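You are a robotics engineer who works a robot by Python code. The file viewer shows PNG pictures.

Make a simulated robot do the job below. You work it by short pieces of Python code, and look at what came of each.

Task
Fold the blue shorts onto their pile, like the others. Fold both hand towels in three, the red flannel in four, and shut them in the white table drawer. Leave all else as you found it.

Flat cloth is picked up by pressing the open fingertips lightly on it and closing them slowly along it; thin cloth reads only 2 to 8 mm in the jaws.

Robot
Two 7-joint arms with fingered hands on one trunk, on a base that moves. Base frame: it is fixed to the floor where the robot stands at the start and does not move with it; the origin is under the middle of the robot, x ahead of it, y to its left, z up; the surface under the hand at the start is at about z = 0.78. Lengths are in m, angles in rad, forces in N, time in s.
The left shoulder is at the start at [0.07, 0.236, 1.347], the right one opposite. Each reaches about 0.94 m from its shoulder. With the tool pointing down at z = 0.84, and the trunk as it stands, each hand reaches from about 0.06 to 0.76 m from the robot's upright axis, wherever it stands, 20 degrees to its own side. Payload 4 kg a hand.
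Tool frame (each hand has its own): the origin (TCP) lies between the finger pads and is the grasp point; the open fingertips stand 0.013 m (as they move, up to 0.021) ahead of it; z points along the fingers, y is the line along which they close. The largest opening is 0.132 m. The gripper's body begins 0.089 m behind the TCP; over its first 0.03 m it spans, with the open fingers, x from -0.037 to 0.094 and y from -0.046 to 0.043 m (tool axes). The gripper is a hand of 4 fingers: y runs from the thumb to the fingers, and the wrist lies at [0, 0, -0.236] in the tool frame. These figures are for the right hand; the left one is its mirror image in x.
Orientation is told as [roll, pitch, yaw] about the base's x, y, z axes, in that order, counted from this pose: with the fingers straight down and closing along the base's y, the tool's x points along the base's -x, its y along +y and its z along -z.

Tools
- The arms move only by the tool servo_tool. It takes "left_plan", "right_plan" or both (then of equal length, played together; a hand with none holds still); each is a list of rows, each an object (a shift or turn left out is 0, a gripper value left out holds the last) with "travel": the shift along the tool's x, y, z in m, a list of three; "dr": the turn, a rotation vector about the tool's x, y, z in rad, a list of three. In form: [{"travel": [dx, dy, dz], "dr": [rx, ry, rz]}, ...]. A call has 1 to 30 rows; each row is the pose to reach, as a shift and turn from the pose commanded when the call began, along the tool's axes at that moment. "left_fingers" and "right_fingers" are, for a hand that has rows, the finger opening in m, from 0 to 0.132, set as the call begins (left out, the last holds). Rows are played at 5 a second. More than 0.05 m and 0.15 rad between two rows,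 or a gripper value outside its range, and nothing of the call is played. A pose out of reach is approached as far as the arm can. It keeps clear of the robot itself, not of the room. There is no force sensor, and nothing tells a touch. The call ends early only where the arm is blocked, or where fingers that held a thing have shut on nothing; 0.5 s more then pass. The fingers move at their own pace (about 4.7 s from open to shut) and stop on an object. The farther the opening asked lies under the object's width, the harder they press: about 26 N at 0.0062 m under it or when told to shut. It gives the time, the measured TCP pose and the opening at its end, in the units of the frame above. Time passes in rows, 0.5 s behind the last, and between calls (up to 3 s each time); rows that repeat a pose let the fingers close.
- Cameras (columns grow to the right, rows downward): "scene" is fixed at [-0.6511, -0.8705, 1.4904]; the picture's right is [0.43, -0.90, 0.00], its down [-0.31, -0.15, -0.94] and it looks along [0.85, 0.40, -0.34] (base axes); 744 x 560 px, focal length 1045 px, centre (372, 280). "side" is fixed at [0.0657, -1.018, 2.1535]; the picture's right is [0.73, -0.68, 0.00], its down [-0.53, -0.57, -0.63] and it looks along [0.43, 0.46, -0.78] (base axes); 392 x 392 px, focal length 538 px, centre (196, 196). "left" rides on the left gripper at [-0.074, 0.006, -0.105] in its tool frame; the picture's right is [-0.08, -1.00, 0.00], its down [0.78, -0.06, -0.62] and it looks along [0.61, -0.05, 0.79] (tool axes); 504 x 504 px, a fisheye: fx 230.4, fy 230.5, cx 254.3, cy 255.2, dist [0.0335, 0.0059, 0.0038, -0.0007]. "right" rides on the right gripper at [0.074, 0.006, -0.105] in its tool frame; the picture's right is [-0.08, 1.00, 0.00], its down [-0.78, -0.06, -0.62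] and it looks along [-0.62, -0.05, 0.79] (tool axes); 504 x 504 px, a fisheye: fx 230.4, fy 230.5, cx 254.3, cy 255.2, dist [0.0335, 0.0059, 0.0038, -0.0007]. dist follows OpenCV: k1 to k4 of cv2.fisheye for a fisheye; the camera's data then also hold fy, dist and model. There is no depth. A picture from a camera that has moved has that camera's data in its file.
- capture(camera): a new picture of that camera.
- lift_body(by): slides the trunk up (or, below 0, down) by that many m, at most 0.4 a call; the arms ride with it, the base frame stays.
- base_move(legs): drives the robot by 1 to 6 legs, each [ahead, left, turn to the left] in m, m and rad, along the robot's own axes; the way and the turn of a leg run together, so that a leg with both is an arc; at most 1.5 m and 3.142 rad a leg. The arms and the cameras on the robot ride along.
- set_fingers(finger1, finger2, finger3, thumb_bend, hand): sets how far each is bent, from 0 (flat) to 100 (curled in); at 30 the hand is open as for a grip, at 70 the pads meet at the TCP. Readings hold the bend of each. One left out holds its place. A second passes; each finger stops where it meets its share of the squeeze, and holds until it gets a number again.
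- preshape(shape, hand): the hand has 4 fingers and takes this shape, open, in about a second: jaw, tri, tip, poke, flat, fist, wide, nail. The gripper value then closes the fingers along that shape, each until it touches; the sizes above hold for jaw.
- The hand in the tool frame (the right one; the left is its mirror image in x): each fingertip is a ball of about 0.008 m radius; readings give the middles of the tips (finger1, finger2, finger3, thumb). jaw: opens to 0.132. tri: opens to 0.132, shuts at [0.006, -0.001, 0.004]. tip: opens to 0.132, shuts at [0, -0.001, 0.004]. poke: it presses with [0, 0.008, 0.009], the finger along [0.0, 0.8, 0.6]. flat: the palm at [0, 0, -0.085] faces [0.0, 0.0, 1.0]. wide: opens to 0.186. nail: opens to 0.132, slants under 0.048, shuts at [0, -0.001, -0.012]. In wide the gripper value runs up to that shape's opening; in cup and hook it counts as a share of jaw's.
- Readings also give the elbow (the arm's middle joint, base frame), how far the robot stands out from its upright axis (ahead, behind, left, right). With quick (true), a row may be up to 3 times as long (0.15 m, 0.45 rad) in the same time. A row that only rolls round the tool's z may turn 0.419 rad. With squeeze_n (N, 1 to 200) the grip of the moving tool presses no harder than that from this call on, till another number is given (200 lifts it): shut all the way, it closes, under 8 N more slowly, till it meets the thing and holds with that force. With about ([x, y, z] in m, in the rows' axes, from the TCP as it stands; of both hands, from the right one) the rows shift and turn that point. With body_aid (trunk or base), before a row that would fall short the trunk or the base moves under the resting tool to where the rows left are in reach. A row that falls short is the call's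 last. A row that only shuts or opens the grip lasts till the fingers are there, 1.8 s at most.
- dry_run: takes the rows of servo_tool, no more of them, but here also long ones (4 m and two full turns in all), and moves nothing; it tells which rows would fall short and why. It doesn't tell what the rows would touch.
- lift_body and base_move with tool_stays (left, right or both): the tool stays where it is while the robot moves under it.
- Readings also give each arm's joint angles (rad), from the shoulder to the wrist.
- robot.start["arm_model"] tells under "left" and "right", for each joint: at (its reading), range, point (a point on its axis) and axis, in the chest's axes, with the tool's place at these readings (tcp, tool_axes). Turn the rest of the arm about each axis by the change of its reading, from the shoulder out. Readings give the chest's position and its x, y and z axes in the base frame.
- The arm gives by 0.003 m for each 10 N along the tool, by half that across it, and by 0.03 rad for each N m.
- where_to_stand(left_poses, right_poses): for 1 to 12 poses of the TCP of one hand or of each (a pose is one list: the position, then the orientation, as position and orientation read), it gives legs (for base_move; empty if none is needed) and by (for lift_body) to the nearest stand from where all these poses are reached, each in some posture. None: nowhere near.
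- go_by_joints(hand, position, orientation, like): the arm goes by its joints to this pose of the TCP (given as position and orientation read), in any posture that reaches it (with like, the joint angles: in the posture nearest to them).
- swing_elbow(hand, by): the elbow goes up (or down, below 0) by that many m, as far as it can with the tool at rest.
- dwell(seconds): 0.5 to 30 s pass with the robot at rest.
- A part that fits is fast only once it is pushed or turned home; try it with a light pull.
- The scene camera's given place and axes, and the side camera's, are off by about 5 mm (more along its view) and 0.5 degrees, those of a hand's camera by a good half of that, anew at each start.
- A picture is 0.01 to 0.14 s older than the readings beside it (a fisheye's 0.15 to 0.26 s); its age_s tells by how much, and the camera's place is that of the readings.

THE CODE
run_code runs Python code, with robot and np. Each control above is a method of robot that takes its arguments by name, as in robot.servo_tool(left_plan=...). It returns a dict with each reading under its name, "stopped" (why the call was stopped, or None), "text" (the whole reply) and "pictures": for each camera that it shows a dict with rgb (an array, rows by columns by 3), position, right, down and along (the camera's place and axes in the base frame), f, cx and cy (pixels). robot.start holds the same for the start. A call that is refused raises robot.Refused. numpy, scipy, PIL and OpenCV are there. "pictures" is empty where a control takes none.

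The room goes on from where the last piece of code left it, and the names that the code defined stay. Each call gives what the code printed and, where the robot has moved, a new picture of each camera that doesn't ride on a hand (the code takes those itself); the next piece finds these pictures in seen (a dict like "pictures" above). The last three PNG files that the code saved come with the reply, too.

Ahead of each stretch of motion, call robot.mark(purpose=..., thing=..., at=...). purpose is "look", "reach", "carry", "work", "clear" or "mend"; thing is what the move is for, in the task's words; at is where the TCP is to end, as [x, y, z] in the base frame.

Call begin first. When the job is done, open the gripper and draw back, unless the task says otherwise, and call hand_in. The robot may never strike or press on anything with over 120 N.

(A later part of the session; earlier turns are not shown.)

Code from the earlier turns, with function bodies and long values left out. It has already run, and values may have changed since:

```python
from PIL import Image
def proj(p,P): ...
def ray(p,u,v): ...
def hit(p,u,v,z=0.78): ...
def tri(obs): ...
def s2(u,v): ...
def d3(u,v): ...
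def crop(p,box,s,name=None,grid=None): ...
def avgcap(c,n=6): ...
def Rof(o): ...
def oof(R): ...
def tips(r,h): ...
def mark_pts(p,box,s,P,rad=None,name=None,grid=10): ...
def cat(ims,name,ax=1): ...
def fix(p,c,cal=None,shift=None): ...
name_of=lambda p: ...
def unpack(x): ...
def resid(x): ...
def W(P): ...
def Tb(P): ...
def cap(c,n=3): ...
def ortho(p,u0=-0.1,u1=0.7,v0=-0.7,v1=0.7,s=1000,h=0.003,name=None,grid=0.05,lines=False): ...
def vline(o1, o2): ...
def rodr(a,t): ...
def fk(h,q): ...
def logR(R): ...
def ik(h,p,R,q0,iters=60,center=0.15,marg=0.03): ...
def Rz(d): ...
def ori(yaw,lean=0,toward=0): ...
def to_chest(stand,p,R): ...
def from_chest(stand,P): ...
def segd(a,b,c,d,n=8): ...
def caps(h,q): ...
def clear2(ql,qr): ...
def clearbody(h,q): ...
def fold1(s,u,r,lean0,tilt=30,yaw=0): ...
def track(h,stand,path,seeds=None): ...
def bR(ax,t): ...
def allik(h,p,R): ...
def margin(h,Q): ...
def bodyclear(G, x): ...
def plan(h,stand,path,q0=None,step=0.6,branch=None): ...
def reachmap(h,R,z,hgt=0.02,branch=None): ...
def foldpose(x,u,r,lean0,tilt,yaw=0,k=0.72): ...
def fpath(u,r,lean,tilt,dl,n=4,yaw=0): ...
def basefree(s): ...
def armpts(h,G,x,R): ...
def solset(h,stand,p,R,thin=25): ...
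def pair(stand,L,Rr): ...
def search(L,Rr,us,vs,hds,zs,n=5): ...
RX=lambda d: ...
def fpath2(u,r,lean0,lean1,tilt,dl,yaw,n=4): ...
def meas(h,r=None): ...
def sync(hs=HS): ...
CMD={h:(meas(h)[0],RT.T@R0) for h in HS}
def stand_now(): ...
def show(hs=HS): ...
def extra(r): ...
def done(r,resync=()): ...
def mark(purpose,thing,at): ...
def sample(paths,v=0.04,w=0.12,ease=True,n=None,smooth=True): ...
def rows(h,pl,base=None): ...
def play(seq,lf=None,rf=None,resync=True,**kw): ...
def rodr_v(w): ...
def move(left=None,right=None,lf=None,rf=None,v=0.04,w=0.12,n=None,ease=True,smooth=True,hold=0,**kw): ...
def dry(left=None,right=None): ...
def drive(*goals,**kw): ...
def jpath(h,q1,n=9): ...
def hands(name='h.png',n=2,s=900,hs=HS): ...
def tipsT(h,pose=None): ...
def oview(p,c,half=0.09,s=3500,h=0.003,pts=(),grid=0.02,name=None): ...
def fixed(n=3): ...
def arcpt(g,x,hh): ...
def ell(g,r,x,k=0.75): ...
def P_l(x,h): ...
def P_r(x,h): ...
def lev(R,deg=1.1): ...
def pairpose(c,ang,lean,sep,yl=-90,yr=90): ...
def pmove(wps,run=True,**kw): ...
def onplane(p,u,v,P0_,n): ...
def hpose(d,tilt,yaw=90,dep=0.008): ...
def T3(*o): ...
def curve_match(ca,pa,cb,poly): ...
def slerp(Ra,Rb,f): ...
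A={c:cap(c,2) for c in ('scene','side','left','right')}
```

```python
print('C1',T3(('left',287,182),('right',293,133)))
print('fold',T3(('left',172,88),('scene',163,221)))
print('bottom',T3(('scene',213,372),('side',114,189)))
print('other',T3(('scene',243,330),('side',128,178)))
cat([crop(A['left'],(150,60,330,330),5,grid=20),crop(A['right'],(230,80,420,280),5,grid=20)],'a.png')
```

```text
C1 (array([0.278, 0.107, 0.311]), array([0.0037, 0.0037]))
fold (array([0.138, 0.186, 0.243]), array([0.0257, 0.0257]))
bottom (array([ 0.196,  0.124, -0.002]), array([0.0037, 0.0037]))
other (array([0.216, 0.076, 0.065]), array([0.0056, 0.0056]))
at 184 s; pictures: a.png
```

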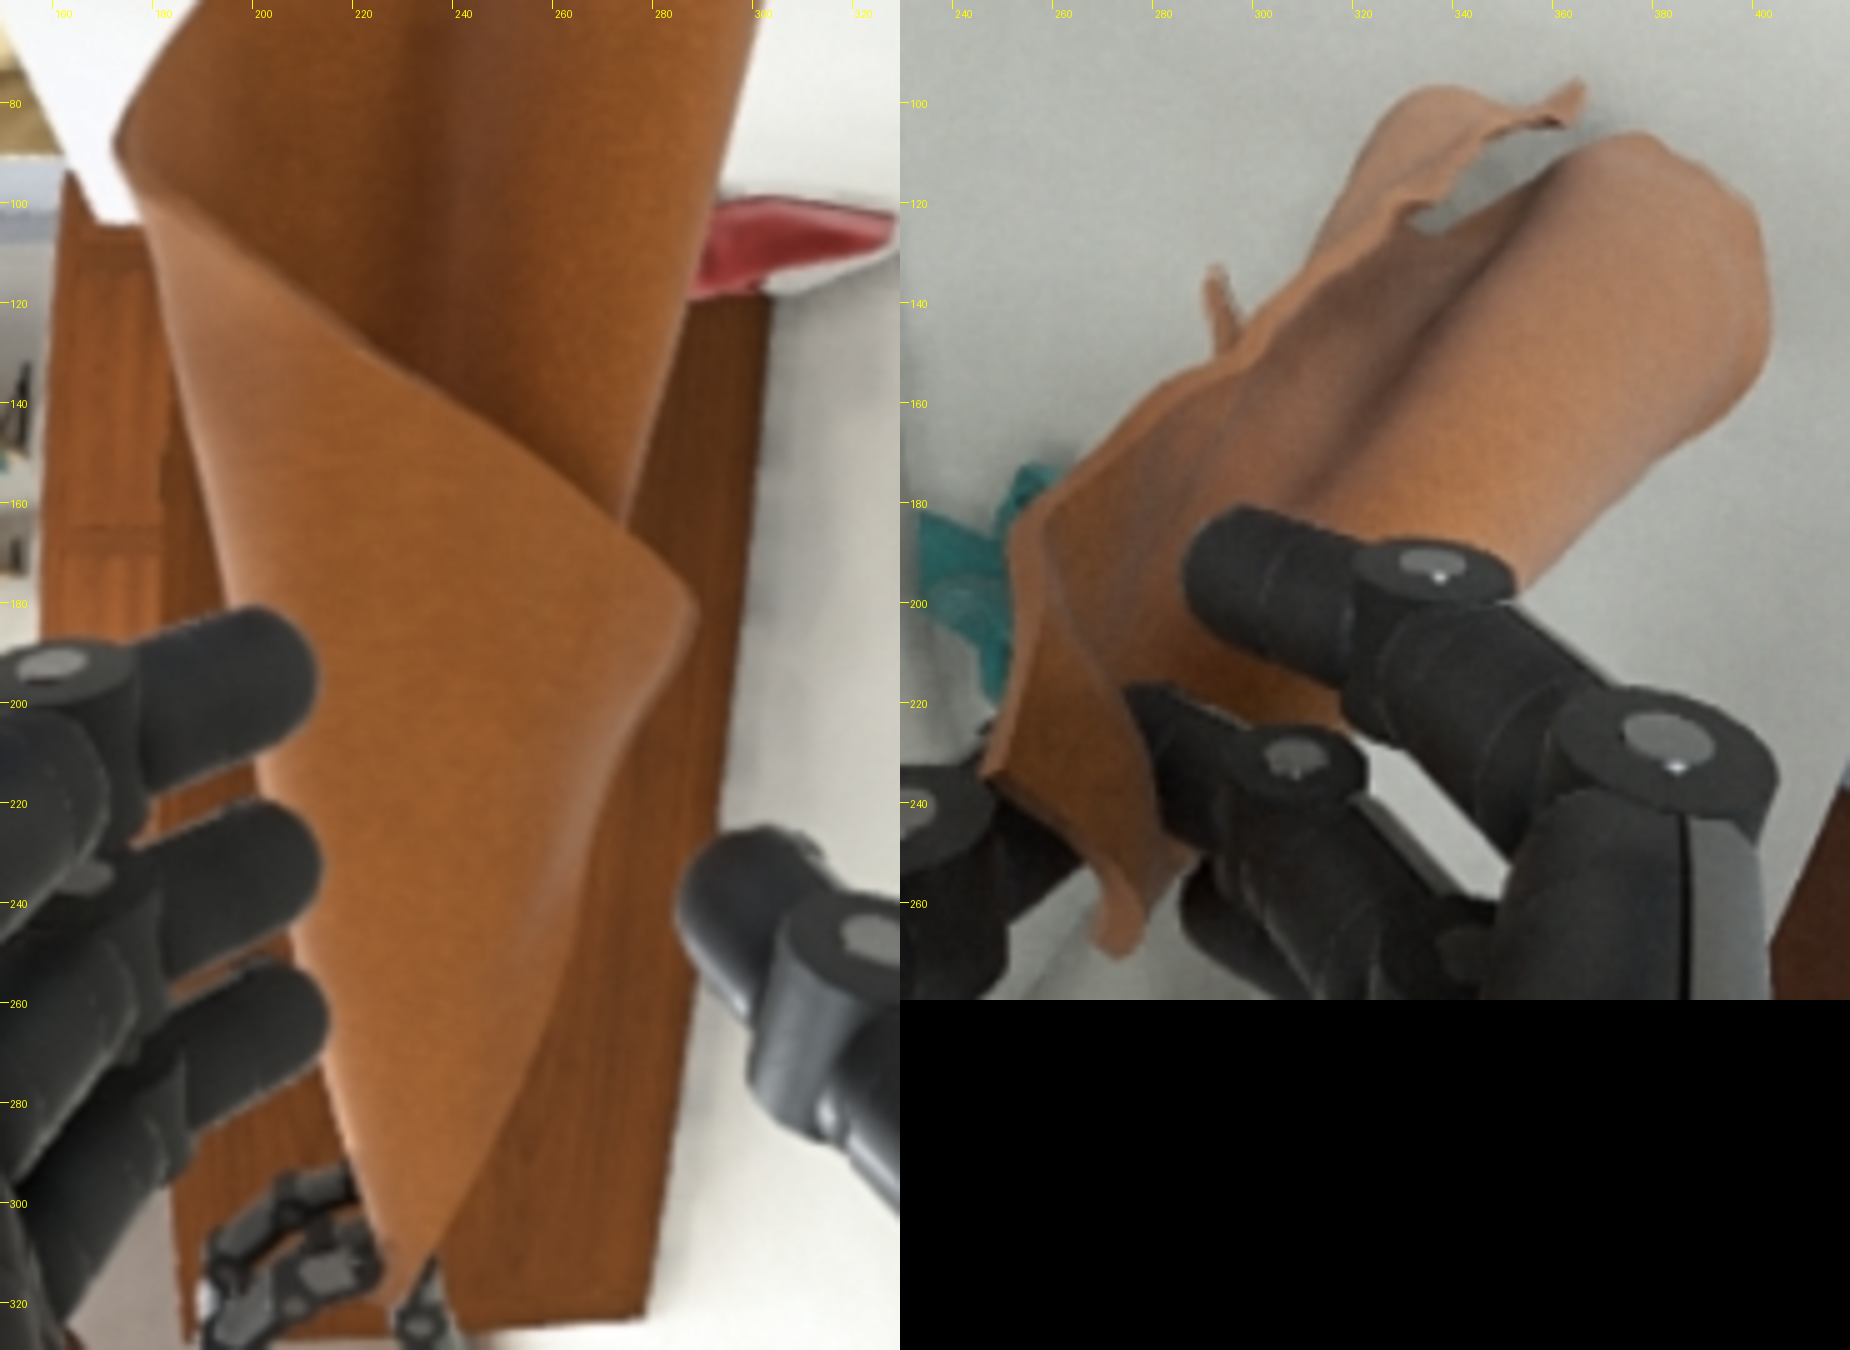

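```python
print([ (j['range']) for j in robot.start['arm_model']['right']['joints']] if 'joints' in robot.start['arm_model']['right'] else robot.start['arm_model']['right'].keys())
print('fold',T3(('left',172,88),('right',403,150)))
print(curve_match('left',[(172,88),(180,99),(220,127),(260,153)],'right',[(375,106),(400,122),(404,150),(395,160)]))
pR=np.array([0.21,0.08,0.545])
for th in (60,75,90):
    RR=Rz(th)@ori(90,30,10)
    r=dry(right=[((0.215,0.095,0.54),Rz(th/2)@ori(90,30,10)),(pR,RR)]); print(th,r[:300] if isinstance(r,str) else r['text'][:300])
    c=pR+Rz(th)@np.array([0.058,0.0,-0.214])
    for ln in (45,60):
        RL=ori(-16+th,ln,164+th)
        r=dry(left=[(c-0.09*RL[:,2],RL),(c+0.015*RL[:,2],RL)]); print('  L',ln,c.round(3),r[:300] if isinstance(r,str) else r['text'][:300])
        print('  ',pair(tuple(stand_now()),(c,RL),(pR,RR)))
```

```text
dict_keys(['at', 'range', 'point', 'axis', 'slides', 'tcp', 'tool_axes'])
fold (array([0.119, 0.137, 0.2  ]), array([0.0021, 0.0021]))
[[0.119 0.136 0.2   0.001]
 [0.13  0.145 0.218 0.   ]
 [0.179 0.069 0.236 0.004]
 [0.209 0.073 0.27  0.037]]
NOTE: every row is in reach | right fingertips at the last pose, as now bent (base frame): [[0.67, -0.061, 1.304], [0.651, -0.044, 1.309], [0.626, -0.051, 1.308], [0.654, -0.037, 1.324]]
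60 every row is in reach
right fingertips at the last pose, as now bent (base frame): [[0.67, -0.061, 1.304], [0.651, -0.044, 1.309], [0.626, -0.051, 1.308], [0.654, -0.037, 1.324]]
NOTE: every row is in reach | left fingertips at the last pose, as now bent (base frame): [[0.644, 0.039, 1.08], [0.636, 0.025, 1.097], [0.628, 0.011, 1.113], [0.687, -0.003, 1.097]]
  L 45 [0.239 0.13  0.331] every row is in reach
left fingertips at the last pose, as now bent (base frame): [[0.644, 0.039, 1.08], [0.636, 0.025, 1.097], [0.628, 0.011, 1.113], [0.687, -0.003, 1.097]]
   (0.33, 0.5, 0.45, 0.11, array([ 1.8,  0.2, -2.1,  1.2, -1. ,  1.2, -1.2]), array([ 2.4,  0.8, -1.9,  2. , -1. ,  0.6, -1.2]))
NOTE: every row is in reach | left fingertips at the last pose, as now bent (base frame): [[0.64, 0.032, 1.08], [0.635, 0.022, 1.101], [0.629, 0.012, 1.121], [0.686, -0.005, 1.101]]
  L 60 [0.239 0.13  0.331] every row is in reach
left fingertips at the last pose, as now bent (base frame): [[0.64, 0.032, 1.08], [0.635, 0.022, 1.101], [0.629, 0.012, 1.121], [0.686, -0.005, 1.101]]
   (0.42, 0.46, 0.45, 0.14, array([ 1.7,  0.1, -2.1,  0.9, -1. ,  1.4, -1.3]), array([ 2.4,  0.8, -1.9,  2. , -1. ,  0.6, -1.2]))
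NOTE: every row is in reach | right fingertips at the last pose, as now bent (base frame): [[0.677, -0.056, 1.304], [0.654, -0.045, 1.309], [0.631, -0.058, 1.308], [0.655, -0.037, 1.324]]
75 every row is in reach
right fingertips at the last pose, as now bent (base frame): [[0.677, -0.056, 1.304], [0.654, -0.045, 1.309], [0.631, -0.058, 1.308], [0.655, -0.037, 1.324]]
NOTE: every row is in reach | left fingertips at the last pose, as now bent (base frame): [[0.626, 0.034, 1.08], [0.622, 0.019, 1.097], [0.618, 0.003, 1.113], [0.678, 0.005, 1.097]]
  L 45 [0.225 0.136 0.331] every row is in reach
left fingertips at the last pose, as now bent (base frame): [[0.626, 0.034, 1.08], [0.622, 0.019, 1.097], [0.618, 0.003, 1.113], [0.678, 0.005, 1.097]]
   (0.33, 0.5, 0.49, 0.11, array([ 1.7,  0.4, -1.8,  1.5, -0.9,  0.8, -0.8]), array([ 2.5,  0.7, -2.1,  1.9, -0.9,  0.8, -1.4]))
NOTE: every row is in reach | left fingertips at the last pose, as now bent (base frame): [[0.624, 0.026, 1.08], [0.621, 0.015, 1.101], [0.618, 0.004, 1.121], [0.678, 0.002, 1.101]]
  L 60 [0.225 0.136 0.331] every row is in reach
left fingertips at the last pose, as now bent (base frame): [[0.624, 0.026, 1.08], [0.621, 0.015, 1.101], [0.618, 0.004, 1.121], [0.678, 0.002, 1.101]]
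   (0.42, 0.5, 0.49, 0.14, array([ 1.5,  0.5, -1.7,  1.3, -1. ,  1. , -1. ]), array([ 2.5,  0.7, -2.1,  1.9, -0.9,  0.8, -1.4]))
NOTE: every row is in reach | right fingertips at the last pose, as now bent (base frame): [[0.682, -0.049, 1.304], [0.657, -0.045, 1.309], [0.638, -0.063, 1.308], [0.656, -0.037, 1.324]]
90 every row is in reach
right fingertips at the last pose, as now bent (base frame): [[0.682, -0.049, 1.304], [0.657, -0.045, 1.309], [0.638, -0.063, 1.308], [0.656, -0.037, 1.324]]
NOTE: every row is in reach | left fingertips at the last pose, as now bent (base frame): [[0.61, 0.024, 1.08], [0.61, 0.008, 1.097], [0.61, -0.008, 1.113], [0.668, 0.01, 1.097]]
  L 45 [0.21  0.138 0.331] every row is in reach
left fingertips at the last pose, as now bent (base frame): [[0.61, 0.024, 1.08], [0.61, 0.008, 1.097], [0.61, -0.008, 1.113], [0.668, 0.01, 1.097]]
   (0.33, 0.5, 0.49, 0.11, array([ 1.6,  0.6, -1.6,  1.7, -0.9,  0.5, -0.6]), array([ 2.4,  0.6, -2.1,  1.8, -0.9,  1. , -1.7]))
NOTE: every row is in reach | left fingertips at the last pose, as now bent (base frame): [[0.61, 0.016, 1.08], [0.61, 0.005, 1.101], [0.61, -0.006, 1.121], [0.668, 0.007, 1.101]]
  L 60 [0.21  0.138 0.331] every row is in reach
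left fingertips at the last pose, as now bent (base frame): [[0.61, 0.016, 1.08], [0.61, 0.005, 1.101], [0.61, -0.006, 1.121], [0.668, 0.007, 1.101]]
   (0.42, 0.5, 0.49, 0.14, array([ 1.3,  0.7, -1.3,  1.7, -0.9,  0.6, -0.8]), array([ 2.4,  0.6, -2.1,  1.8, -0.9,  1. , -1.7]))
at 188 s; pictures: scene, side
```

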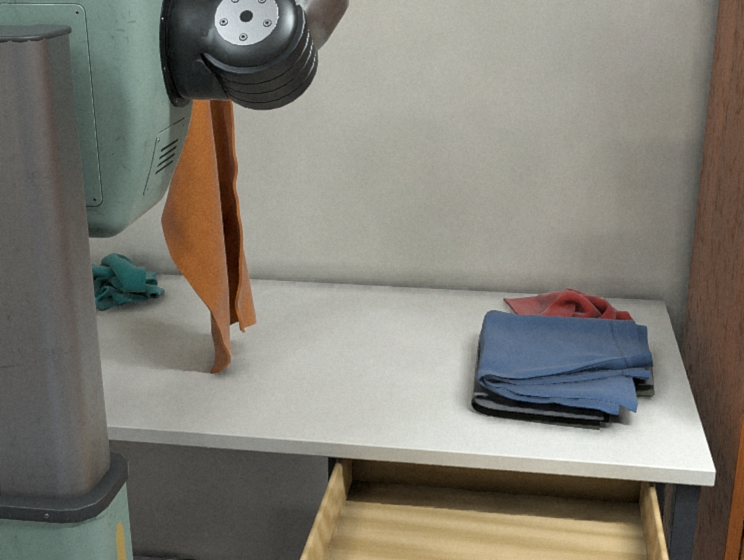

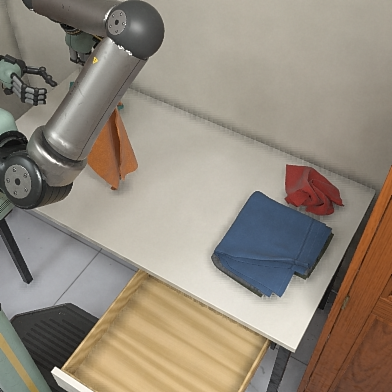

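```python
pR=np.array([0.21,0.08,0.545]); RR=Rz(90)@ori(90,30,10)
c=np.array([0.21,0.138,0.331]); RL=ori(76,60,256)
mark('reach','orange hand towel, second corner',c)
move(left=[(c-0.085*RL[:,2],RL)],right=[(pR,RR)],lf=0.036,w=0.10)
show()
robot.dwell(seconds=1.0)
A={c_:cap(c_,1) for c_ in ('scene','side','left','right')}
cat([Image.fromarray(A['scene']['rgb']).resize((1116,840),Image.LANCZOS),Image.fromarray(A['side']['rgb']).resize((784,784),Image.LANCZOS)],'a.png')
cat([crop(A['left'],(0,0,504,504),2,grid=50).resize((940,940)),crop(A['right'],(0,0,504,504),2,grid=50).resize((940,940))],'b.png')
```

```text
NOTE: left joints allow a turn about the tool's z of: [2.793, -3.84] | right joints allow a turn about the tool's z of: [4.887, -1.571]
left p [0.2275 0.2097 0.3732] err [-0.0001  0.0001 -0.0001] aerr 0.003 w 0.0379 q [ 1.82  0.84 -2.03  1.77 -0.37  0.82 -0.46] elb [0.03 0.64 0.62]
right p [0.2093 0.0802 0.5442] err [-0.0002  0.     -0.0002] aerr 0.002 w 0.0194 q [ 2.42  0.68 -2.02  1.8  -0.94  0.93 -1.71] elb [-0.01 -0.27  0.78]
stand [-0.289  0.157  0.288  1.352] t 192.5
at 194 s; pictures: scene, side, a.png, b.png
```

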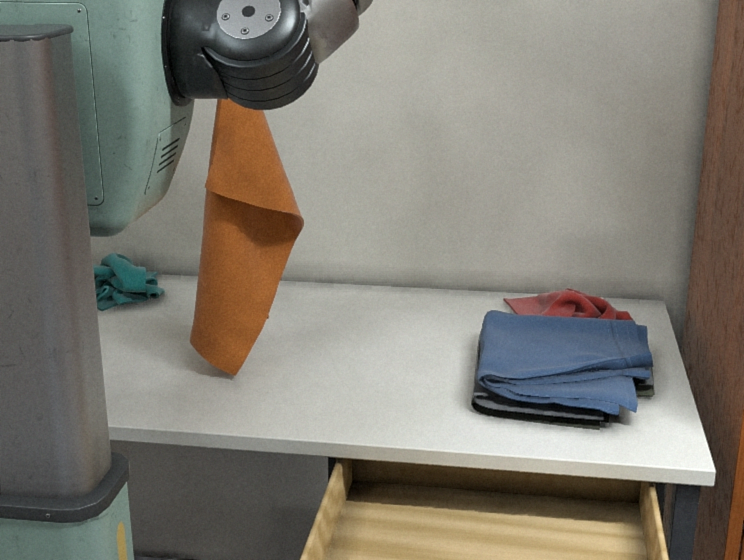

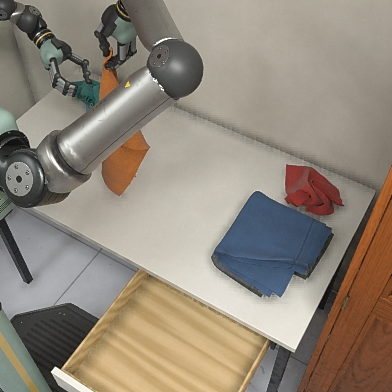

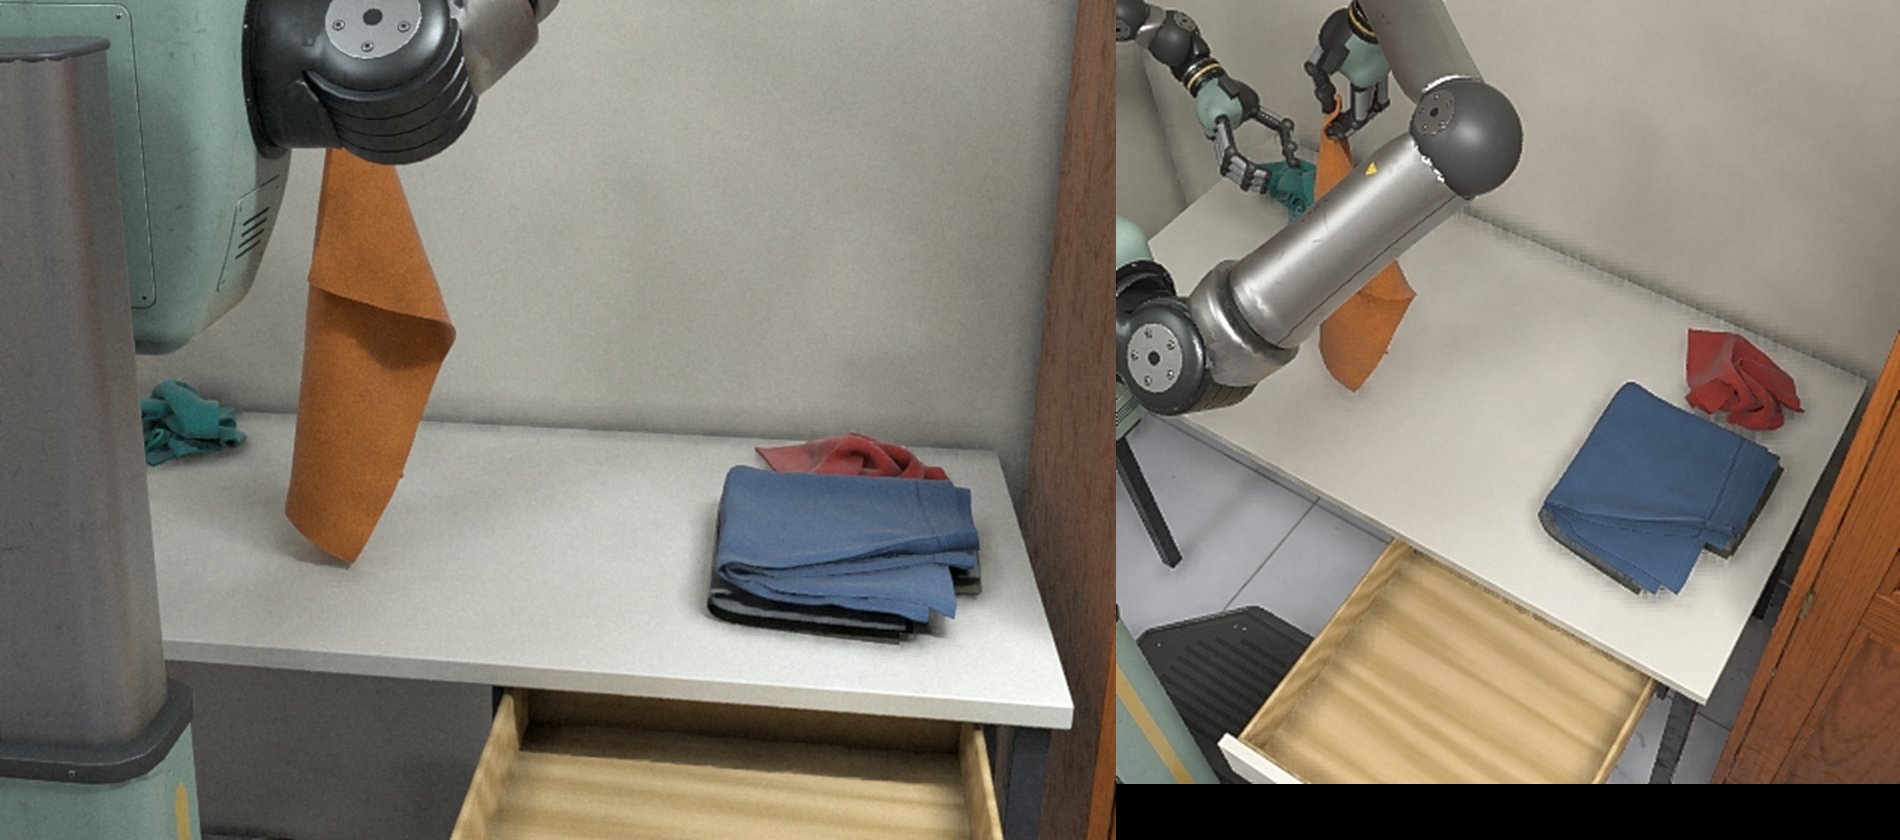

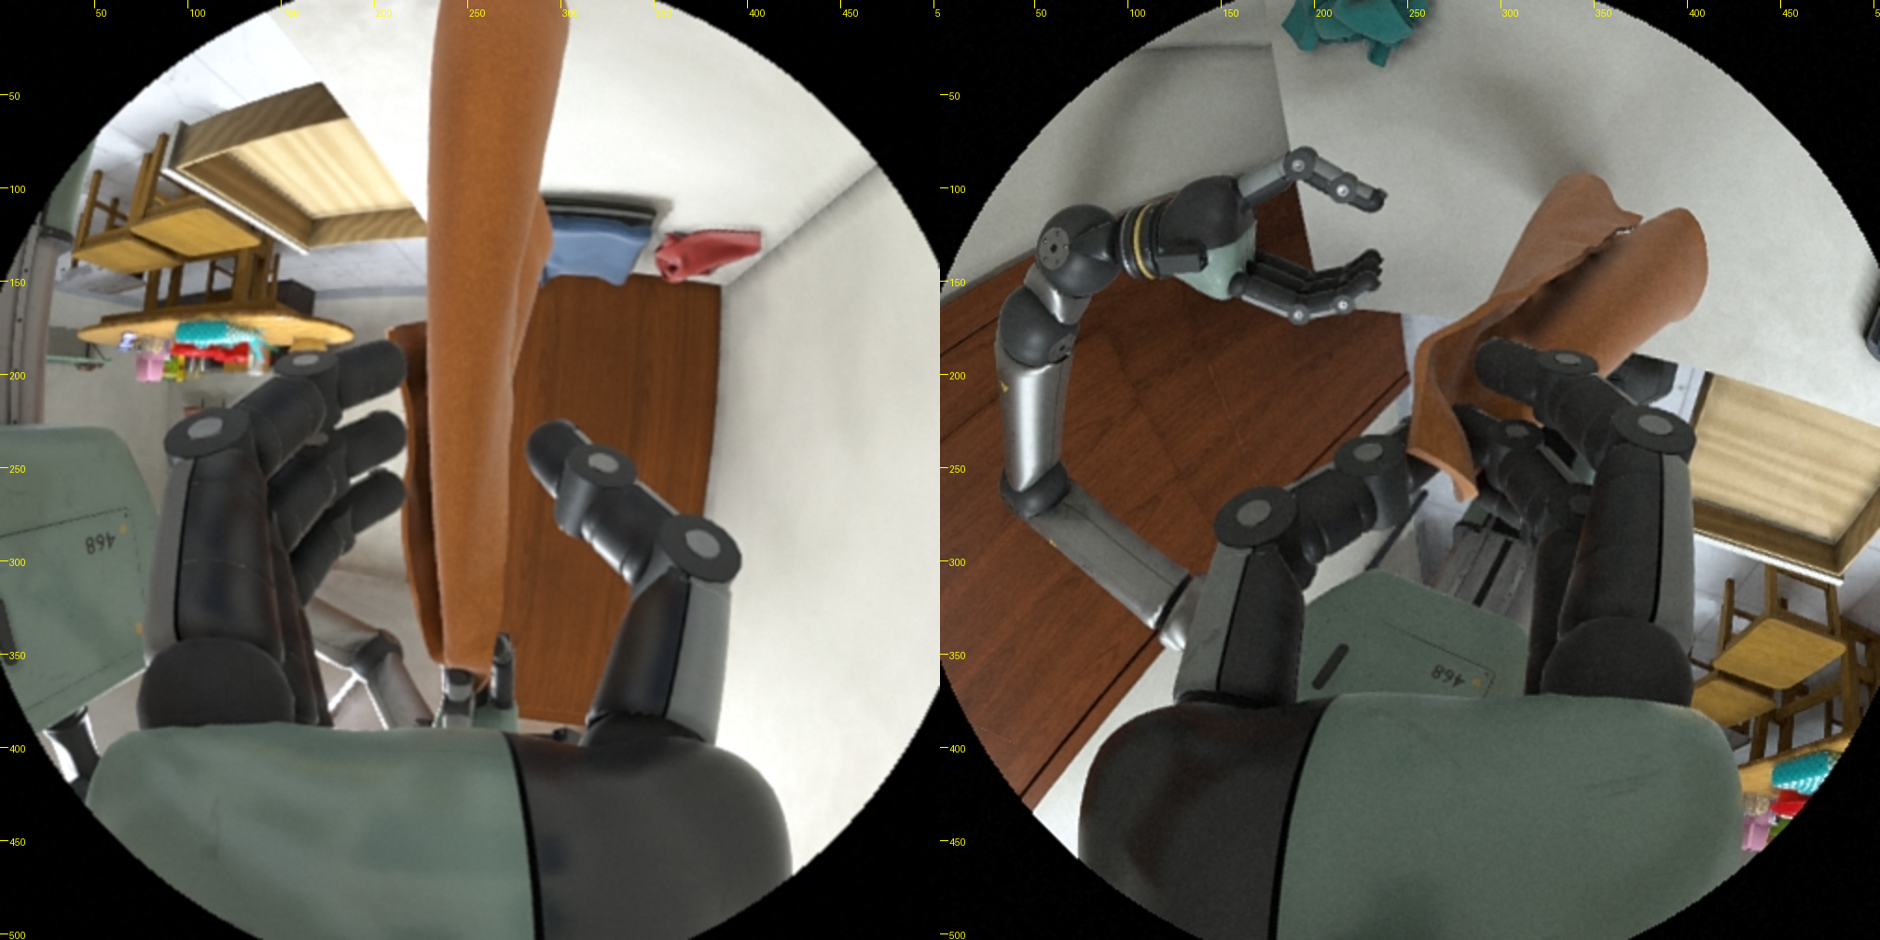

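```python
print('old',T3(('left',208,176),('scene',206,187)))
A={c_:cap(c_,1) for c_ in ('scene','side','left','right')}
cat([crop(A['left'],(180,130,320,380),5,grid=20),crop(A['scene'],(170,90,320,260),7,grid=20)],'a.png')
```

```text
old (array([0.156, 0.11 , 0.317]), array([0.0001, 0.0001]))
at 194 s; pictures: a.png
```

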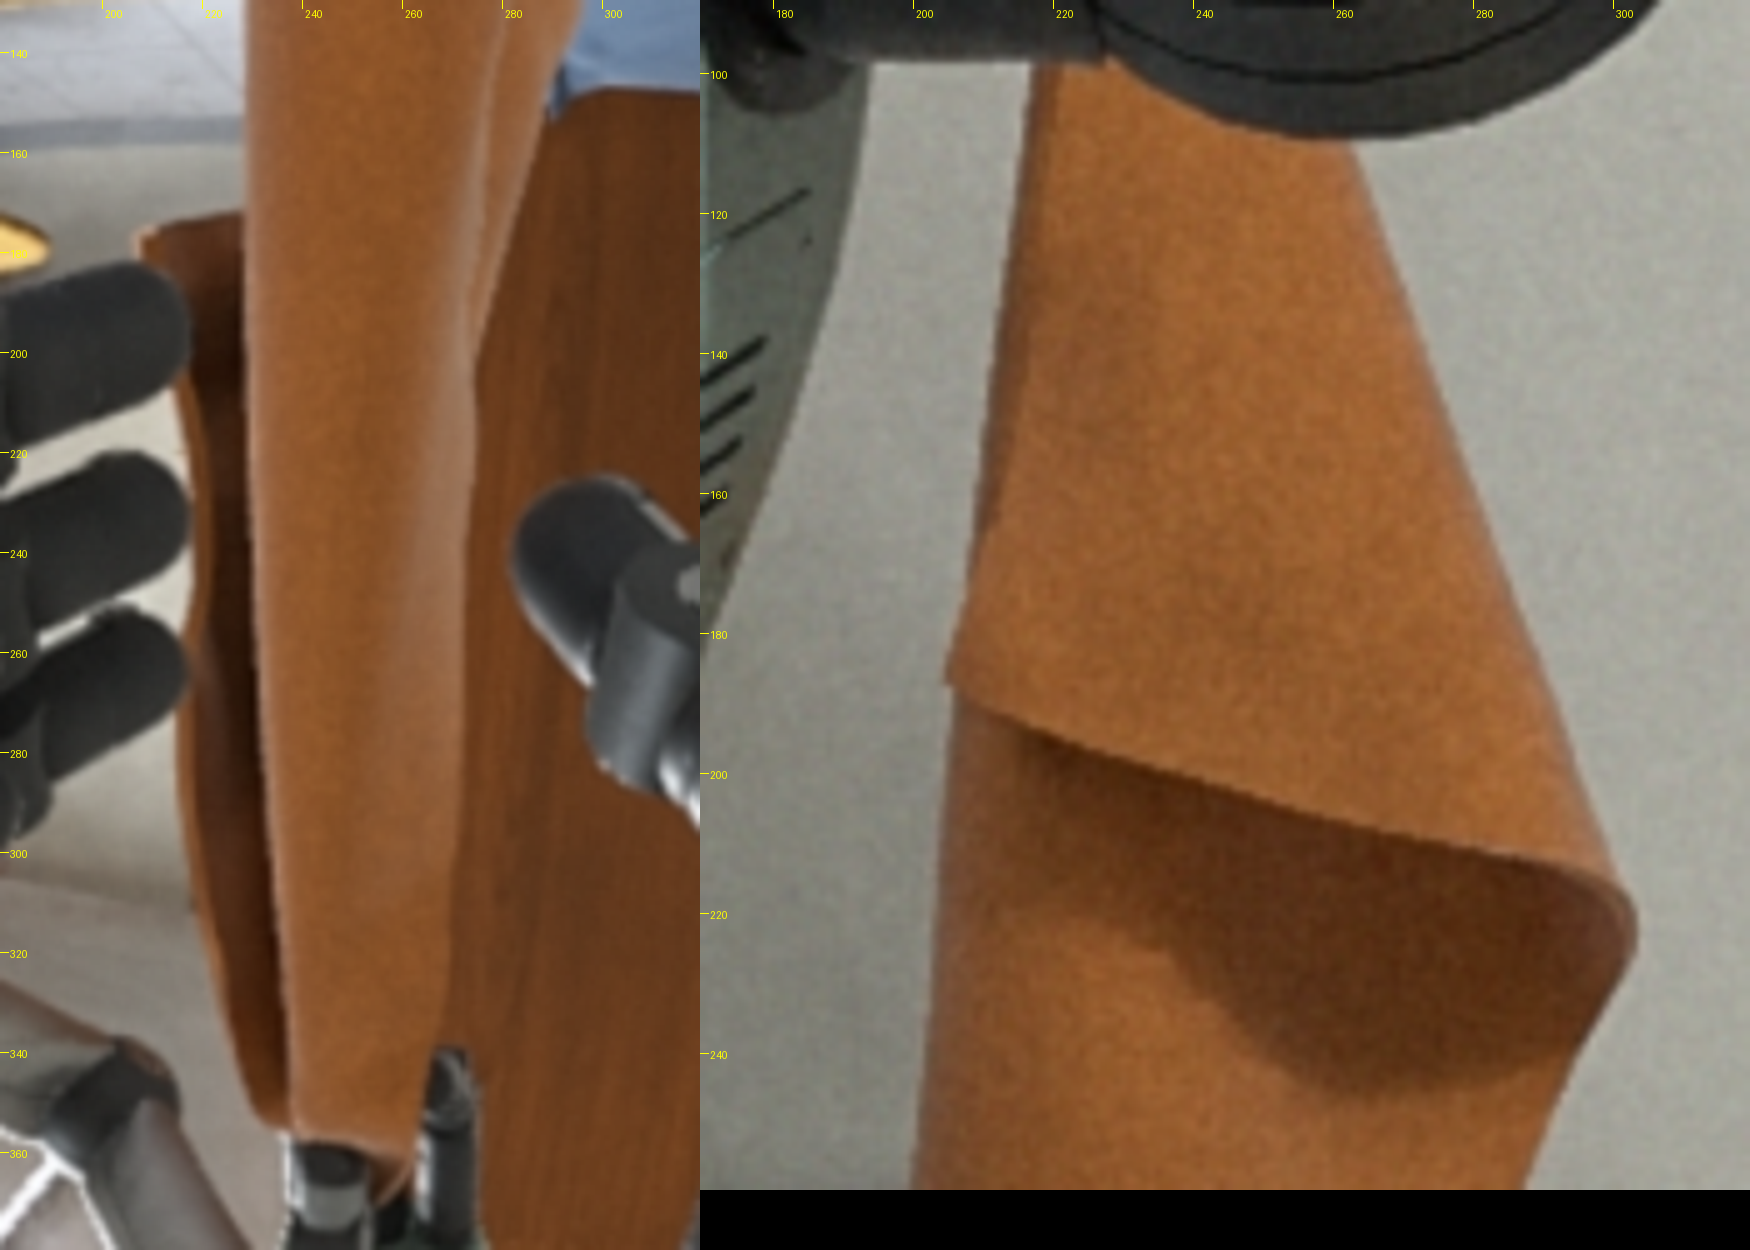

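```python
print('C1',T3(('left',207,176),('scene',205,187)))
print('long edge',curve_match('left',[(215,174.5),(222,173),(228,172)],'scene',[(205,187),(220,193),(240,200),(260,207),(280,211),(295,214)]))
print('short edge',curve_match('left',[(213,200),(217,220),(219,240),(216,265),(216,290)],'scene',[(205,187),(209,170),(213,150),(217,125),(221,100)]))
print('fold',T3(('left',295,125),('scene',303,222)))
print('tube near side',curve_match('left',[(229,170),(229,200),(229,140)],'scene',[(203,240),(206,190),(210,150),(217,100)]))
print('tube far side',curve_match('left',[(275,170),(275,200),(277,140)],'scene',[(203,240),(206,190),(210,150),(217,100)]))
print(Tb(A['left']['position']))
```

```text
C1 (array([0.156, 0.111, 0.317]), array([0.0002, 0.0002]))
long edge [[0.139 0.047 0.302 0.   ]
 [0.139 0.021 0.295 0.   ]
 [0.145 0.013 0.291 0.   ]]
short edge [[0.163 0.106 0.342 0.   ]
 [0.167 0.102 0.363 0.   ]
 [0.169 0.097 0.385 0.   ]
 [0.164 0.09  0.414 0.   ]
 [0.163 0.084 0.445 0.001]]
fold (array([ 0.244, -0.006,  0.227]), array([0.0179, 0.0179]))
tube near side [[0.182 0.118 0.313 0.   ]
 [0.183 0.113 0.342 0.001]
 [0.18  0.121 0.283 0.001]]
tube far side [[0.229 0.13  0.314 0.   ]
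 [0.231 0.127 0.342 0.   ]
 [0.23  0.135 0.288 0.001]]
[0.2554 0.3341 0.363 ]
at 194 s; pictures: none, as the robot has not moved
```

```python
RL=ori(100,62,280); P1=np.array([0.153,0.094,0.329]); T1=P1-0.005*RL[:,2]
move(left=[(T1-0.085*RL[:,2]+np.array([0.012,0,0]),slerp(CMD['left'][1],RL,0.6)),(T1-0.036*RL[:,2],RL)],lf=0.026,v=0.03)
show(['left'])
A={c_:cap(c_,1) for c_ in ('scene','side','left','right')}
cat([crop(A['left'],(150,130,350,380),5,grid=20),crop(A['scene'],(140,90,320,260),5,grid=20)],'a.png')
print(tipsT('left').round(3))
```

```text
NOTE: left joints allow a turn about the tool's z of: [2.793, -3.142]
left p [0.1454 0.13   0.3488] err [-0.0004  0.0001  0.0002] aerr 0.003 w 0.0257 q [ 1.7   0.93 -2.01  2.31 -0.19 -0.02 -0.19] elb [0.01 0.66 0.59]
stand [-0.289  0.157  0.288  1.352] t 195.6
[[0.124 0.132 0.326]
 [0.126 0.122 0.346]
 [0.128 0.112 0.367]
 [0.167 0.13  0.347]]
at 197 s; pictures: scene, side, a.png
```

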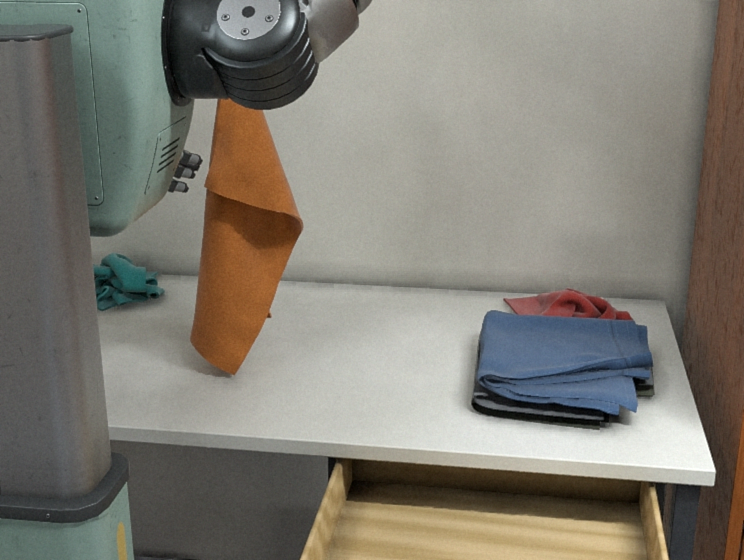

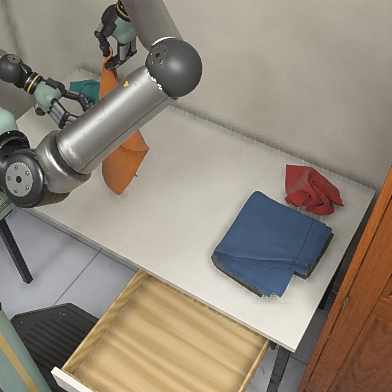

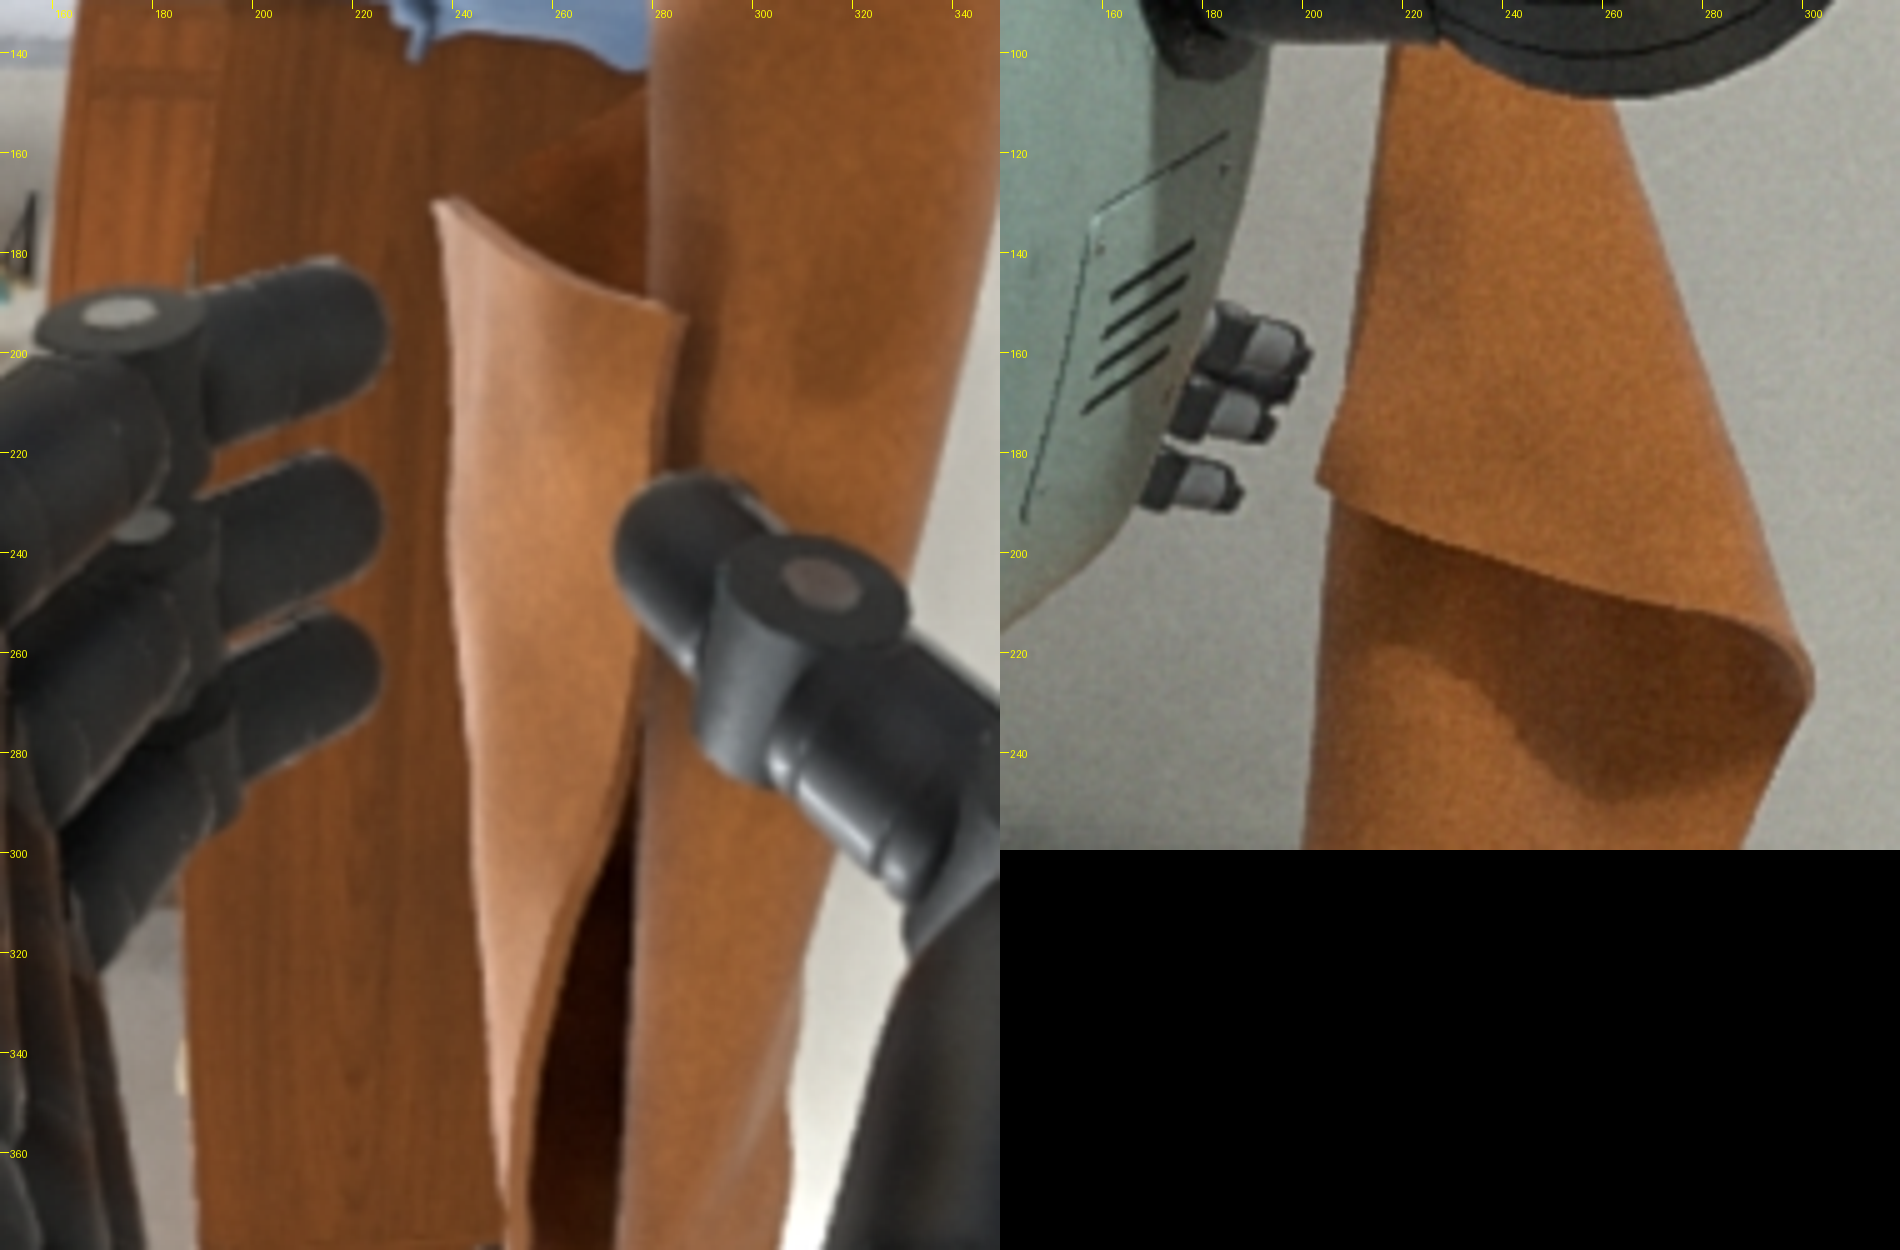

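```python
print('C1 prev',T3(('left',286,193),('scene',203,185)))
print('short edge',curve_match('left',[(282,210),(279,235),(277,270),(270,297),(258,325)],'scene',[(203,185),(208,170),(210,150),(214,125),(219,100)]))
print('long edge',curve_match('left',[(270,188),(255,181),(243,172)],'scene',[(203,185),(220,194),(240,201),(260,208),(280,212)]))
print('tube near side',curve_match('left',[(280,170),(280,200),(278,280)],'scene',[(203,240),(206,190),(210,150),(217,100)]))
robot.dwell(seconds=0.5)
A={c_:cap(c_,1) for c_ in ('scene','left')}
cat([crop(A['left'],(150,130,350,380),5,grid=20),crop(A['scene'],(140,90,320,260),5,grid=20)],'a.png')
```

```text
C1 prev (array([0.17 , 0.119, 0.318]), array([0.0015, 0.0015]))
short edge [[0.17  0.114 0.33  0.   ]
 [0.171 0.109 0.347 0.   ]
 [0.173 0.106 0.372 0.   ]
 [0.171 0.101 0.394 0.   ]
 [0.166 0.093 0.421 0.   ]]
long edge [[0.161 0.112 0.316 0.   ]
 [0.155 0.094 0.31  0.   ]
 [0.152 0.05  0.296 0.   ]]
tube near side [[0.166 0.114 0.304 0.   ]
 [0.169 0.112 0.324 0.   ]
 [0.174 0.105 0.378 0.001]]
at 199 s; pictures: scene, side, a.png
```

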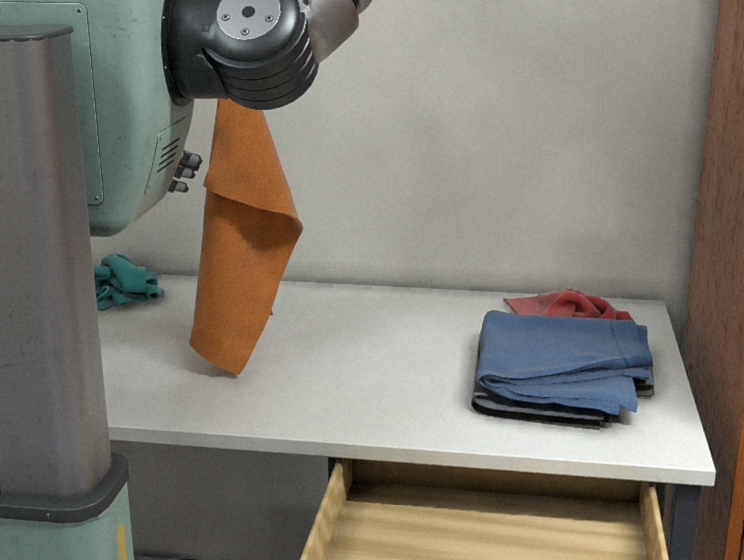

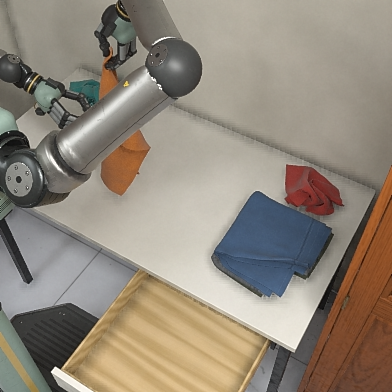

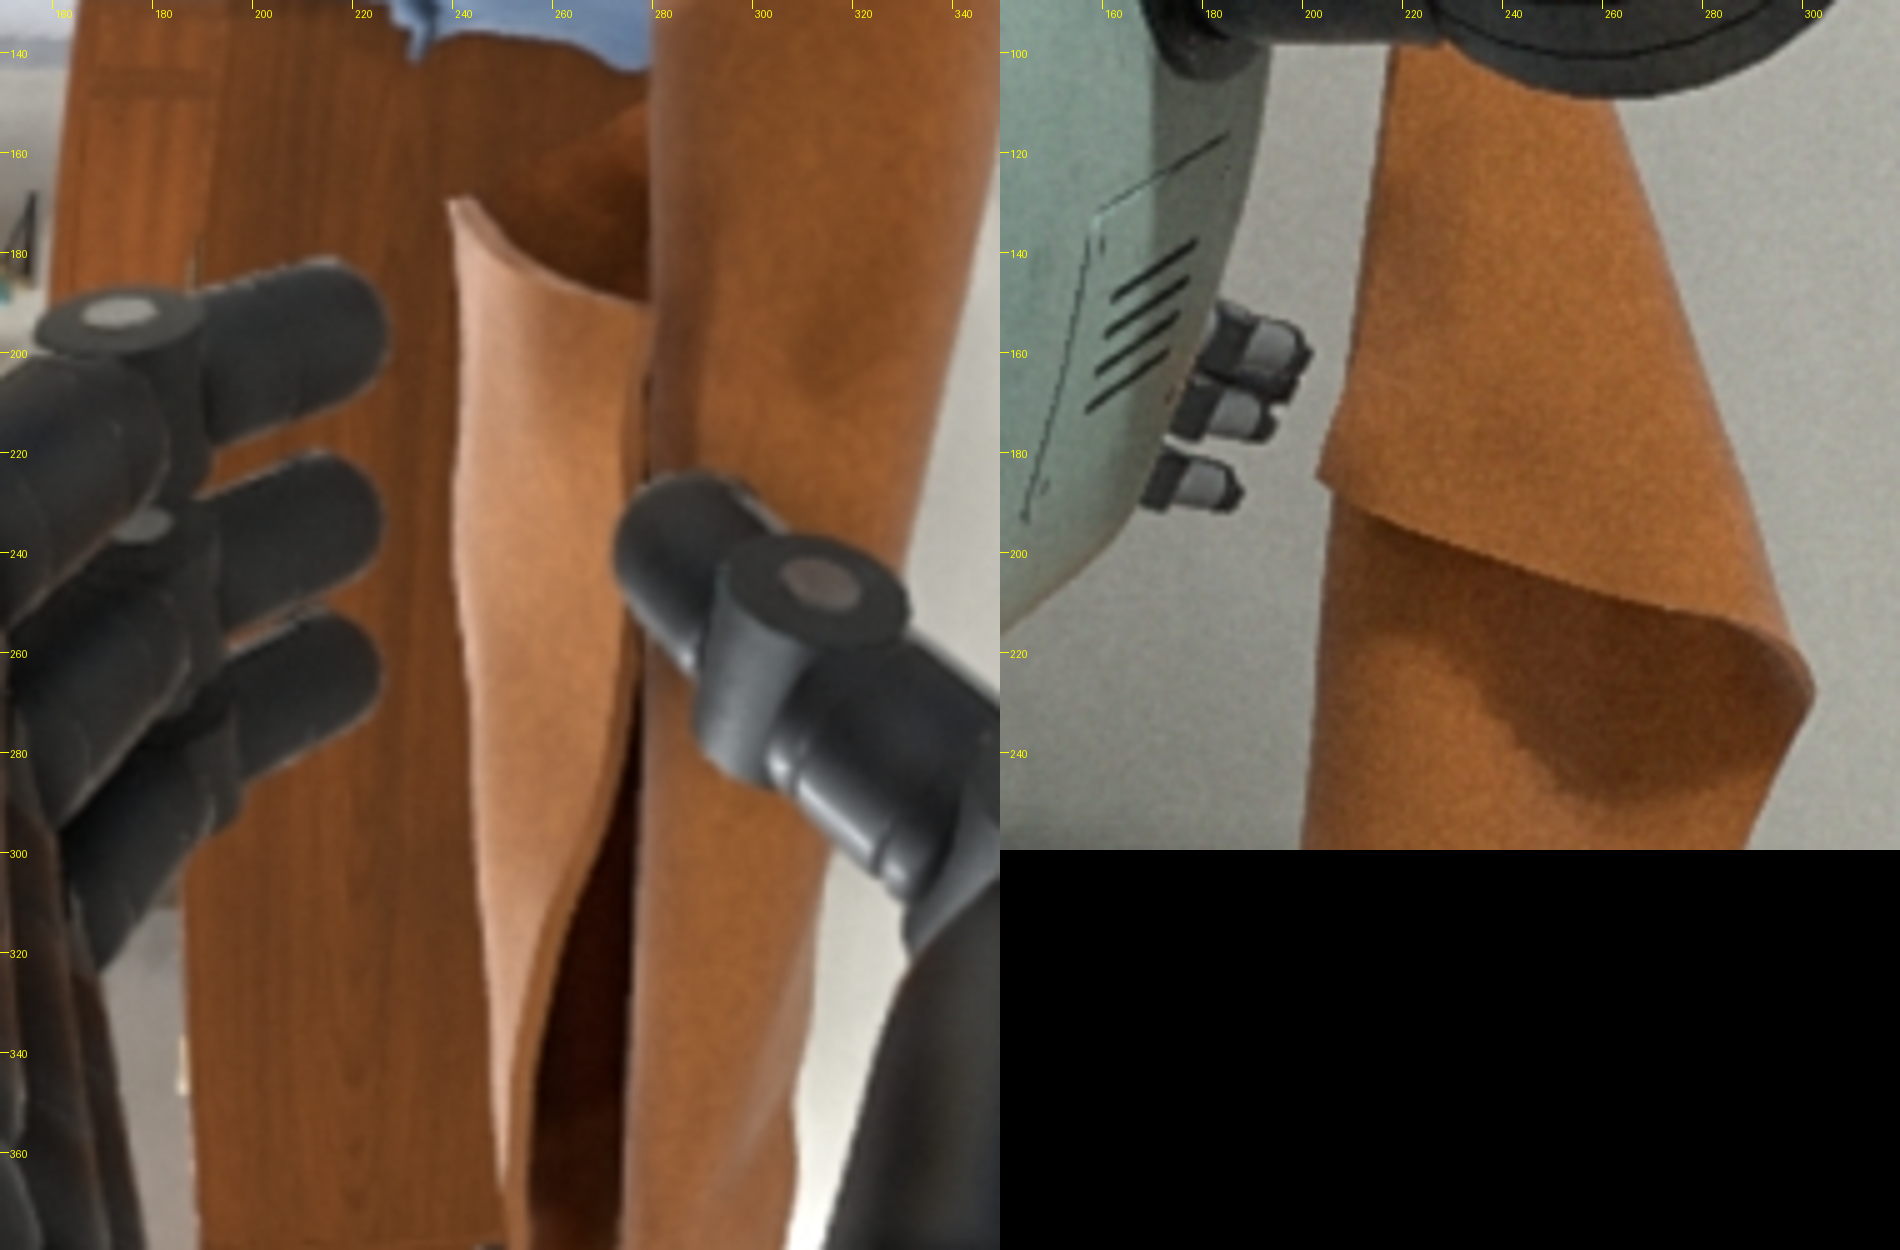

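```python
RL=ori(92,62,272); P1=np.array([0.162,0.100,0.329]); T1=P1-0.005*RL[:,2]
move(left=[(np.array([0.156,0.137,0.349]),slerp(CMD['left'][1],RL,0.6)),(np.array([0.163,0.130,0.344]),RL),(T1,RL)],v=0.012)
show(['left'])
A={c_:cap(c_,1) for c_ in ('scene','left','right')}
cat([crop(A['left'],(150,130,350,380),5,grid=20),crop(A['scene'],(140,90,320,260),5,grid=20)],'a.png')
print(tipsT('left').round(3))
```

```text
NOTE: left joints allow a turn about the tool's z of: [2.793, -3.316]
left p [0.1623 0.104  0.3304] err [ 0.0001 -0.0001 -0.0003] aerr 0.003 w 0.0257 q [ 1.65  0.81 -1.99  2.13 -0.18  0.15 -0.25] elb [0.05 0.63 0.58]
stand [-0.289  0.157  0.288  1.352] t 200.5
[[0.141 0.109 0.308]
 [0.142 0.099 0.328]
 [0.142 0.088 0.349]
 [0.184 0.101 0.328]]
at 201 s; pictures: scene, side, a.png
```

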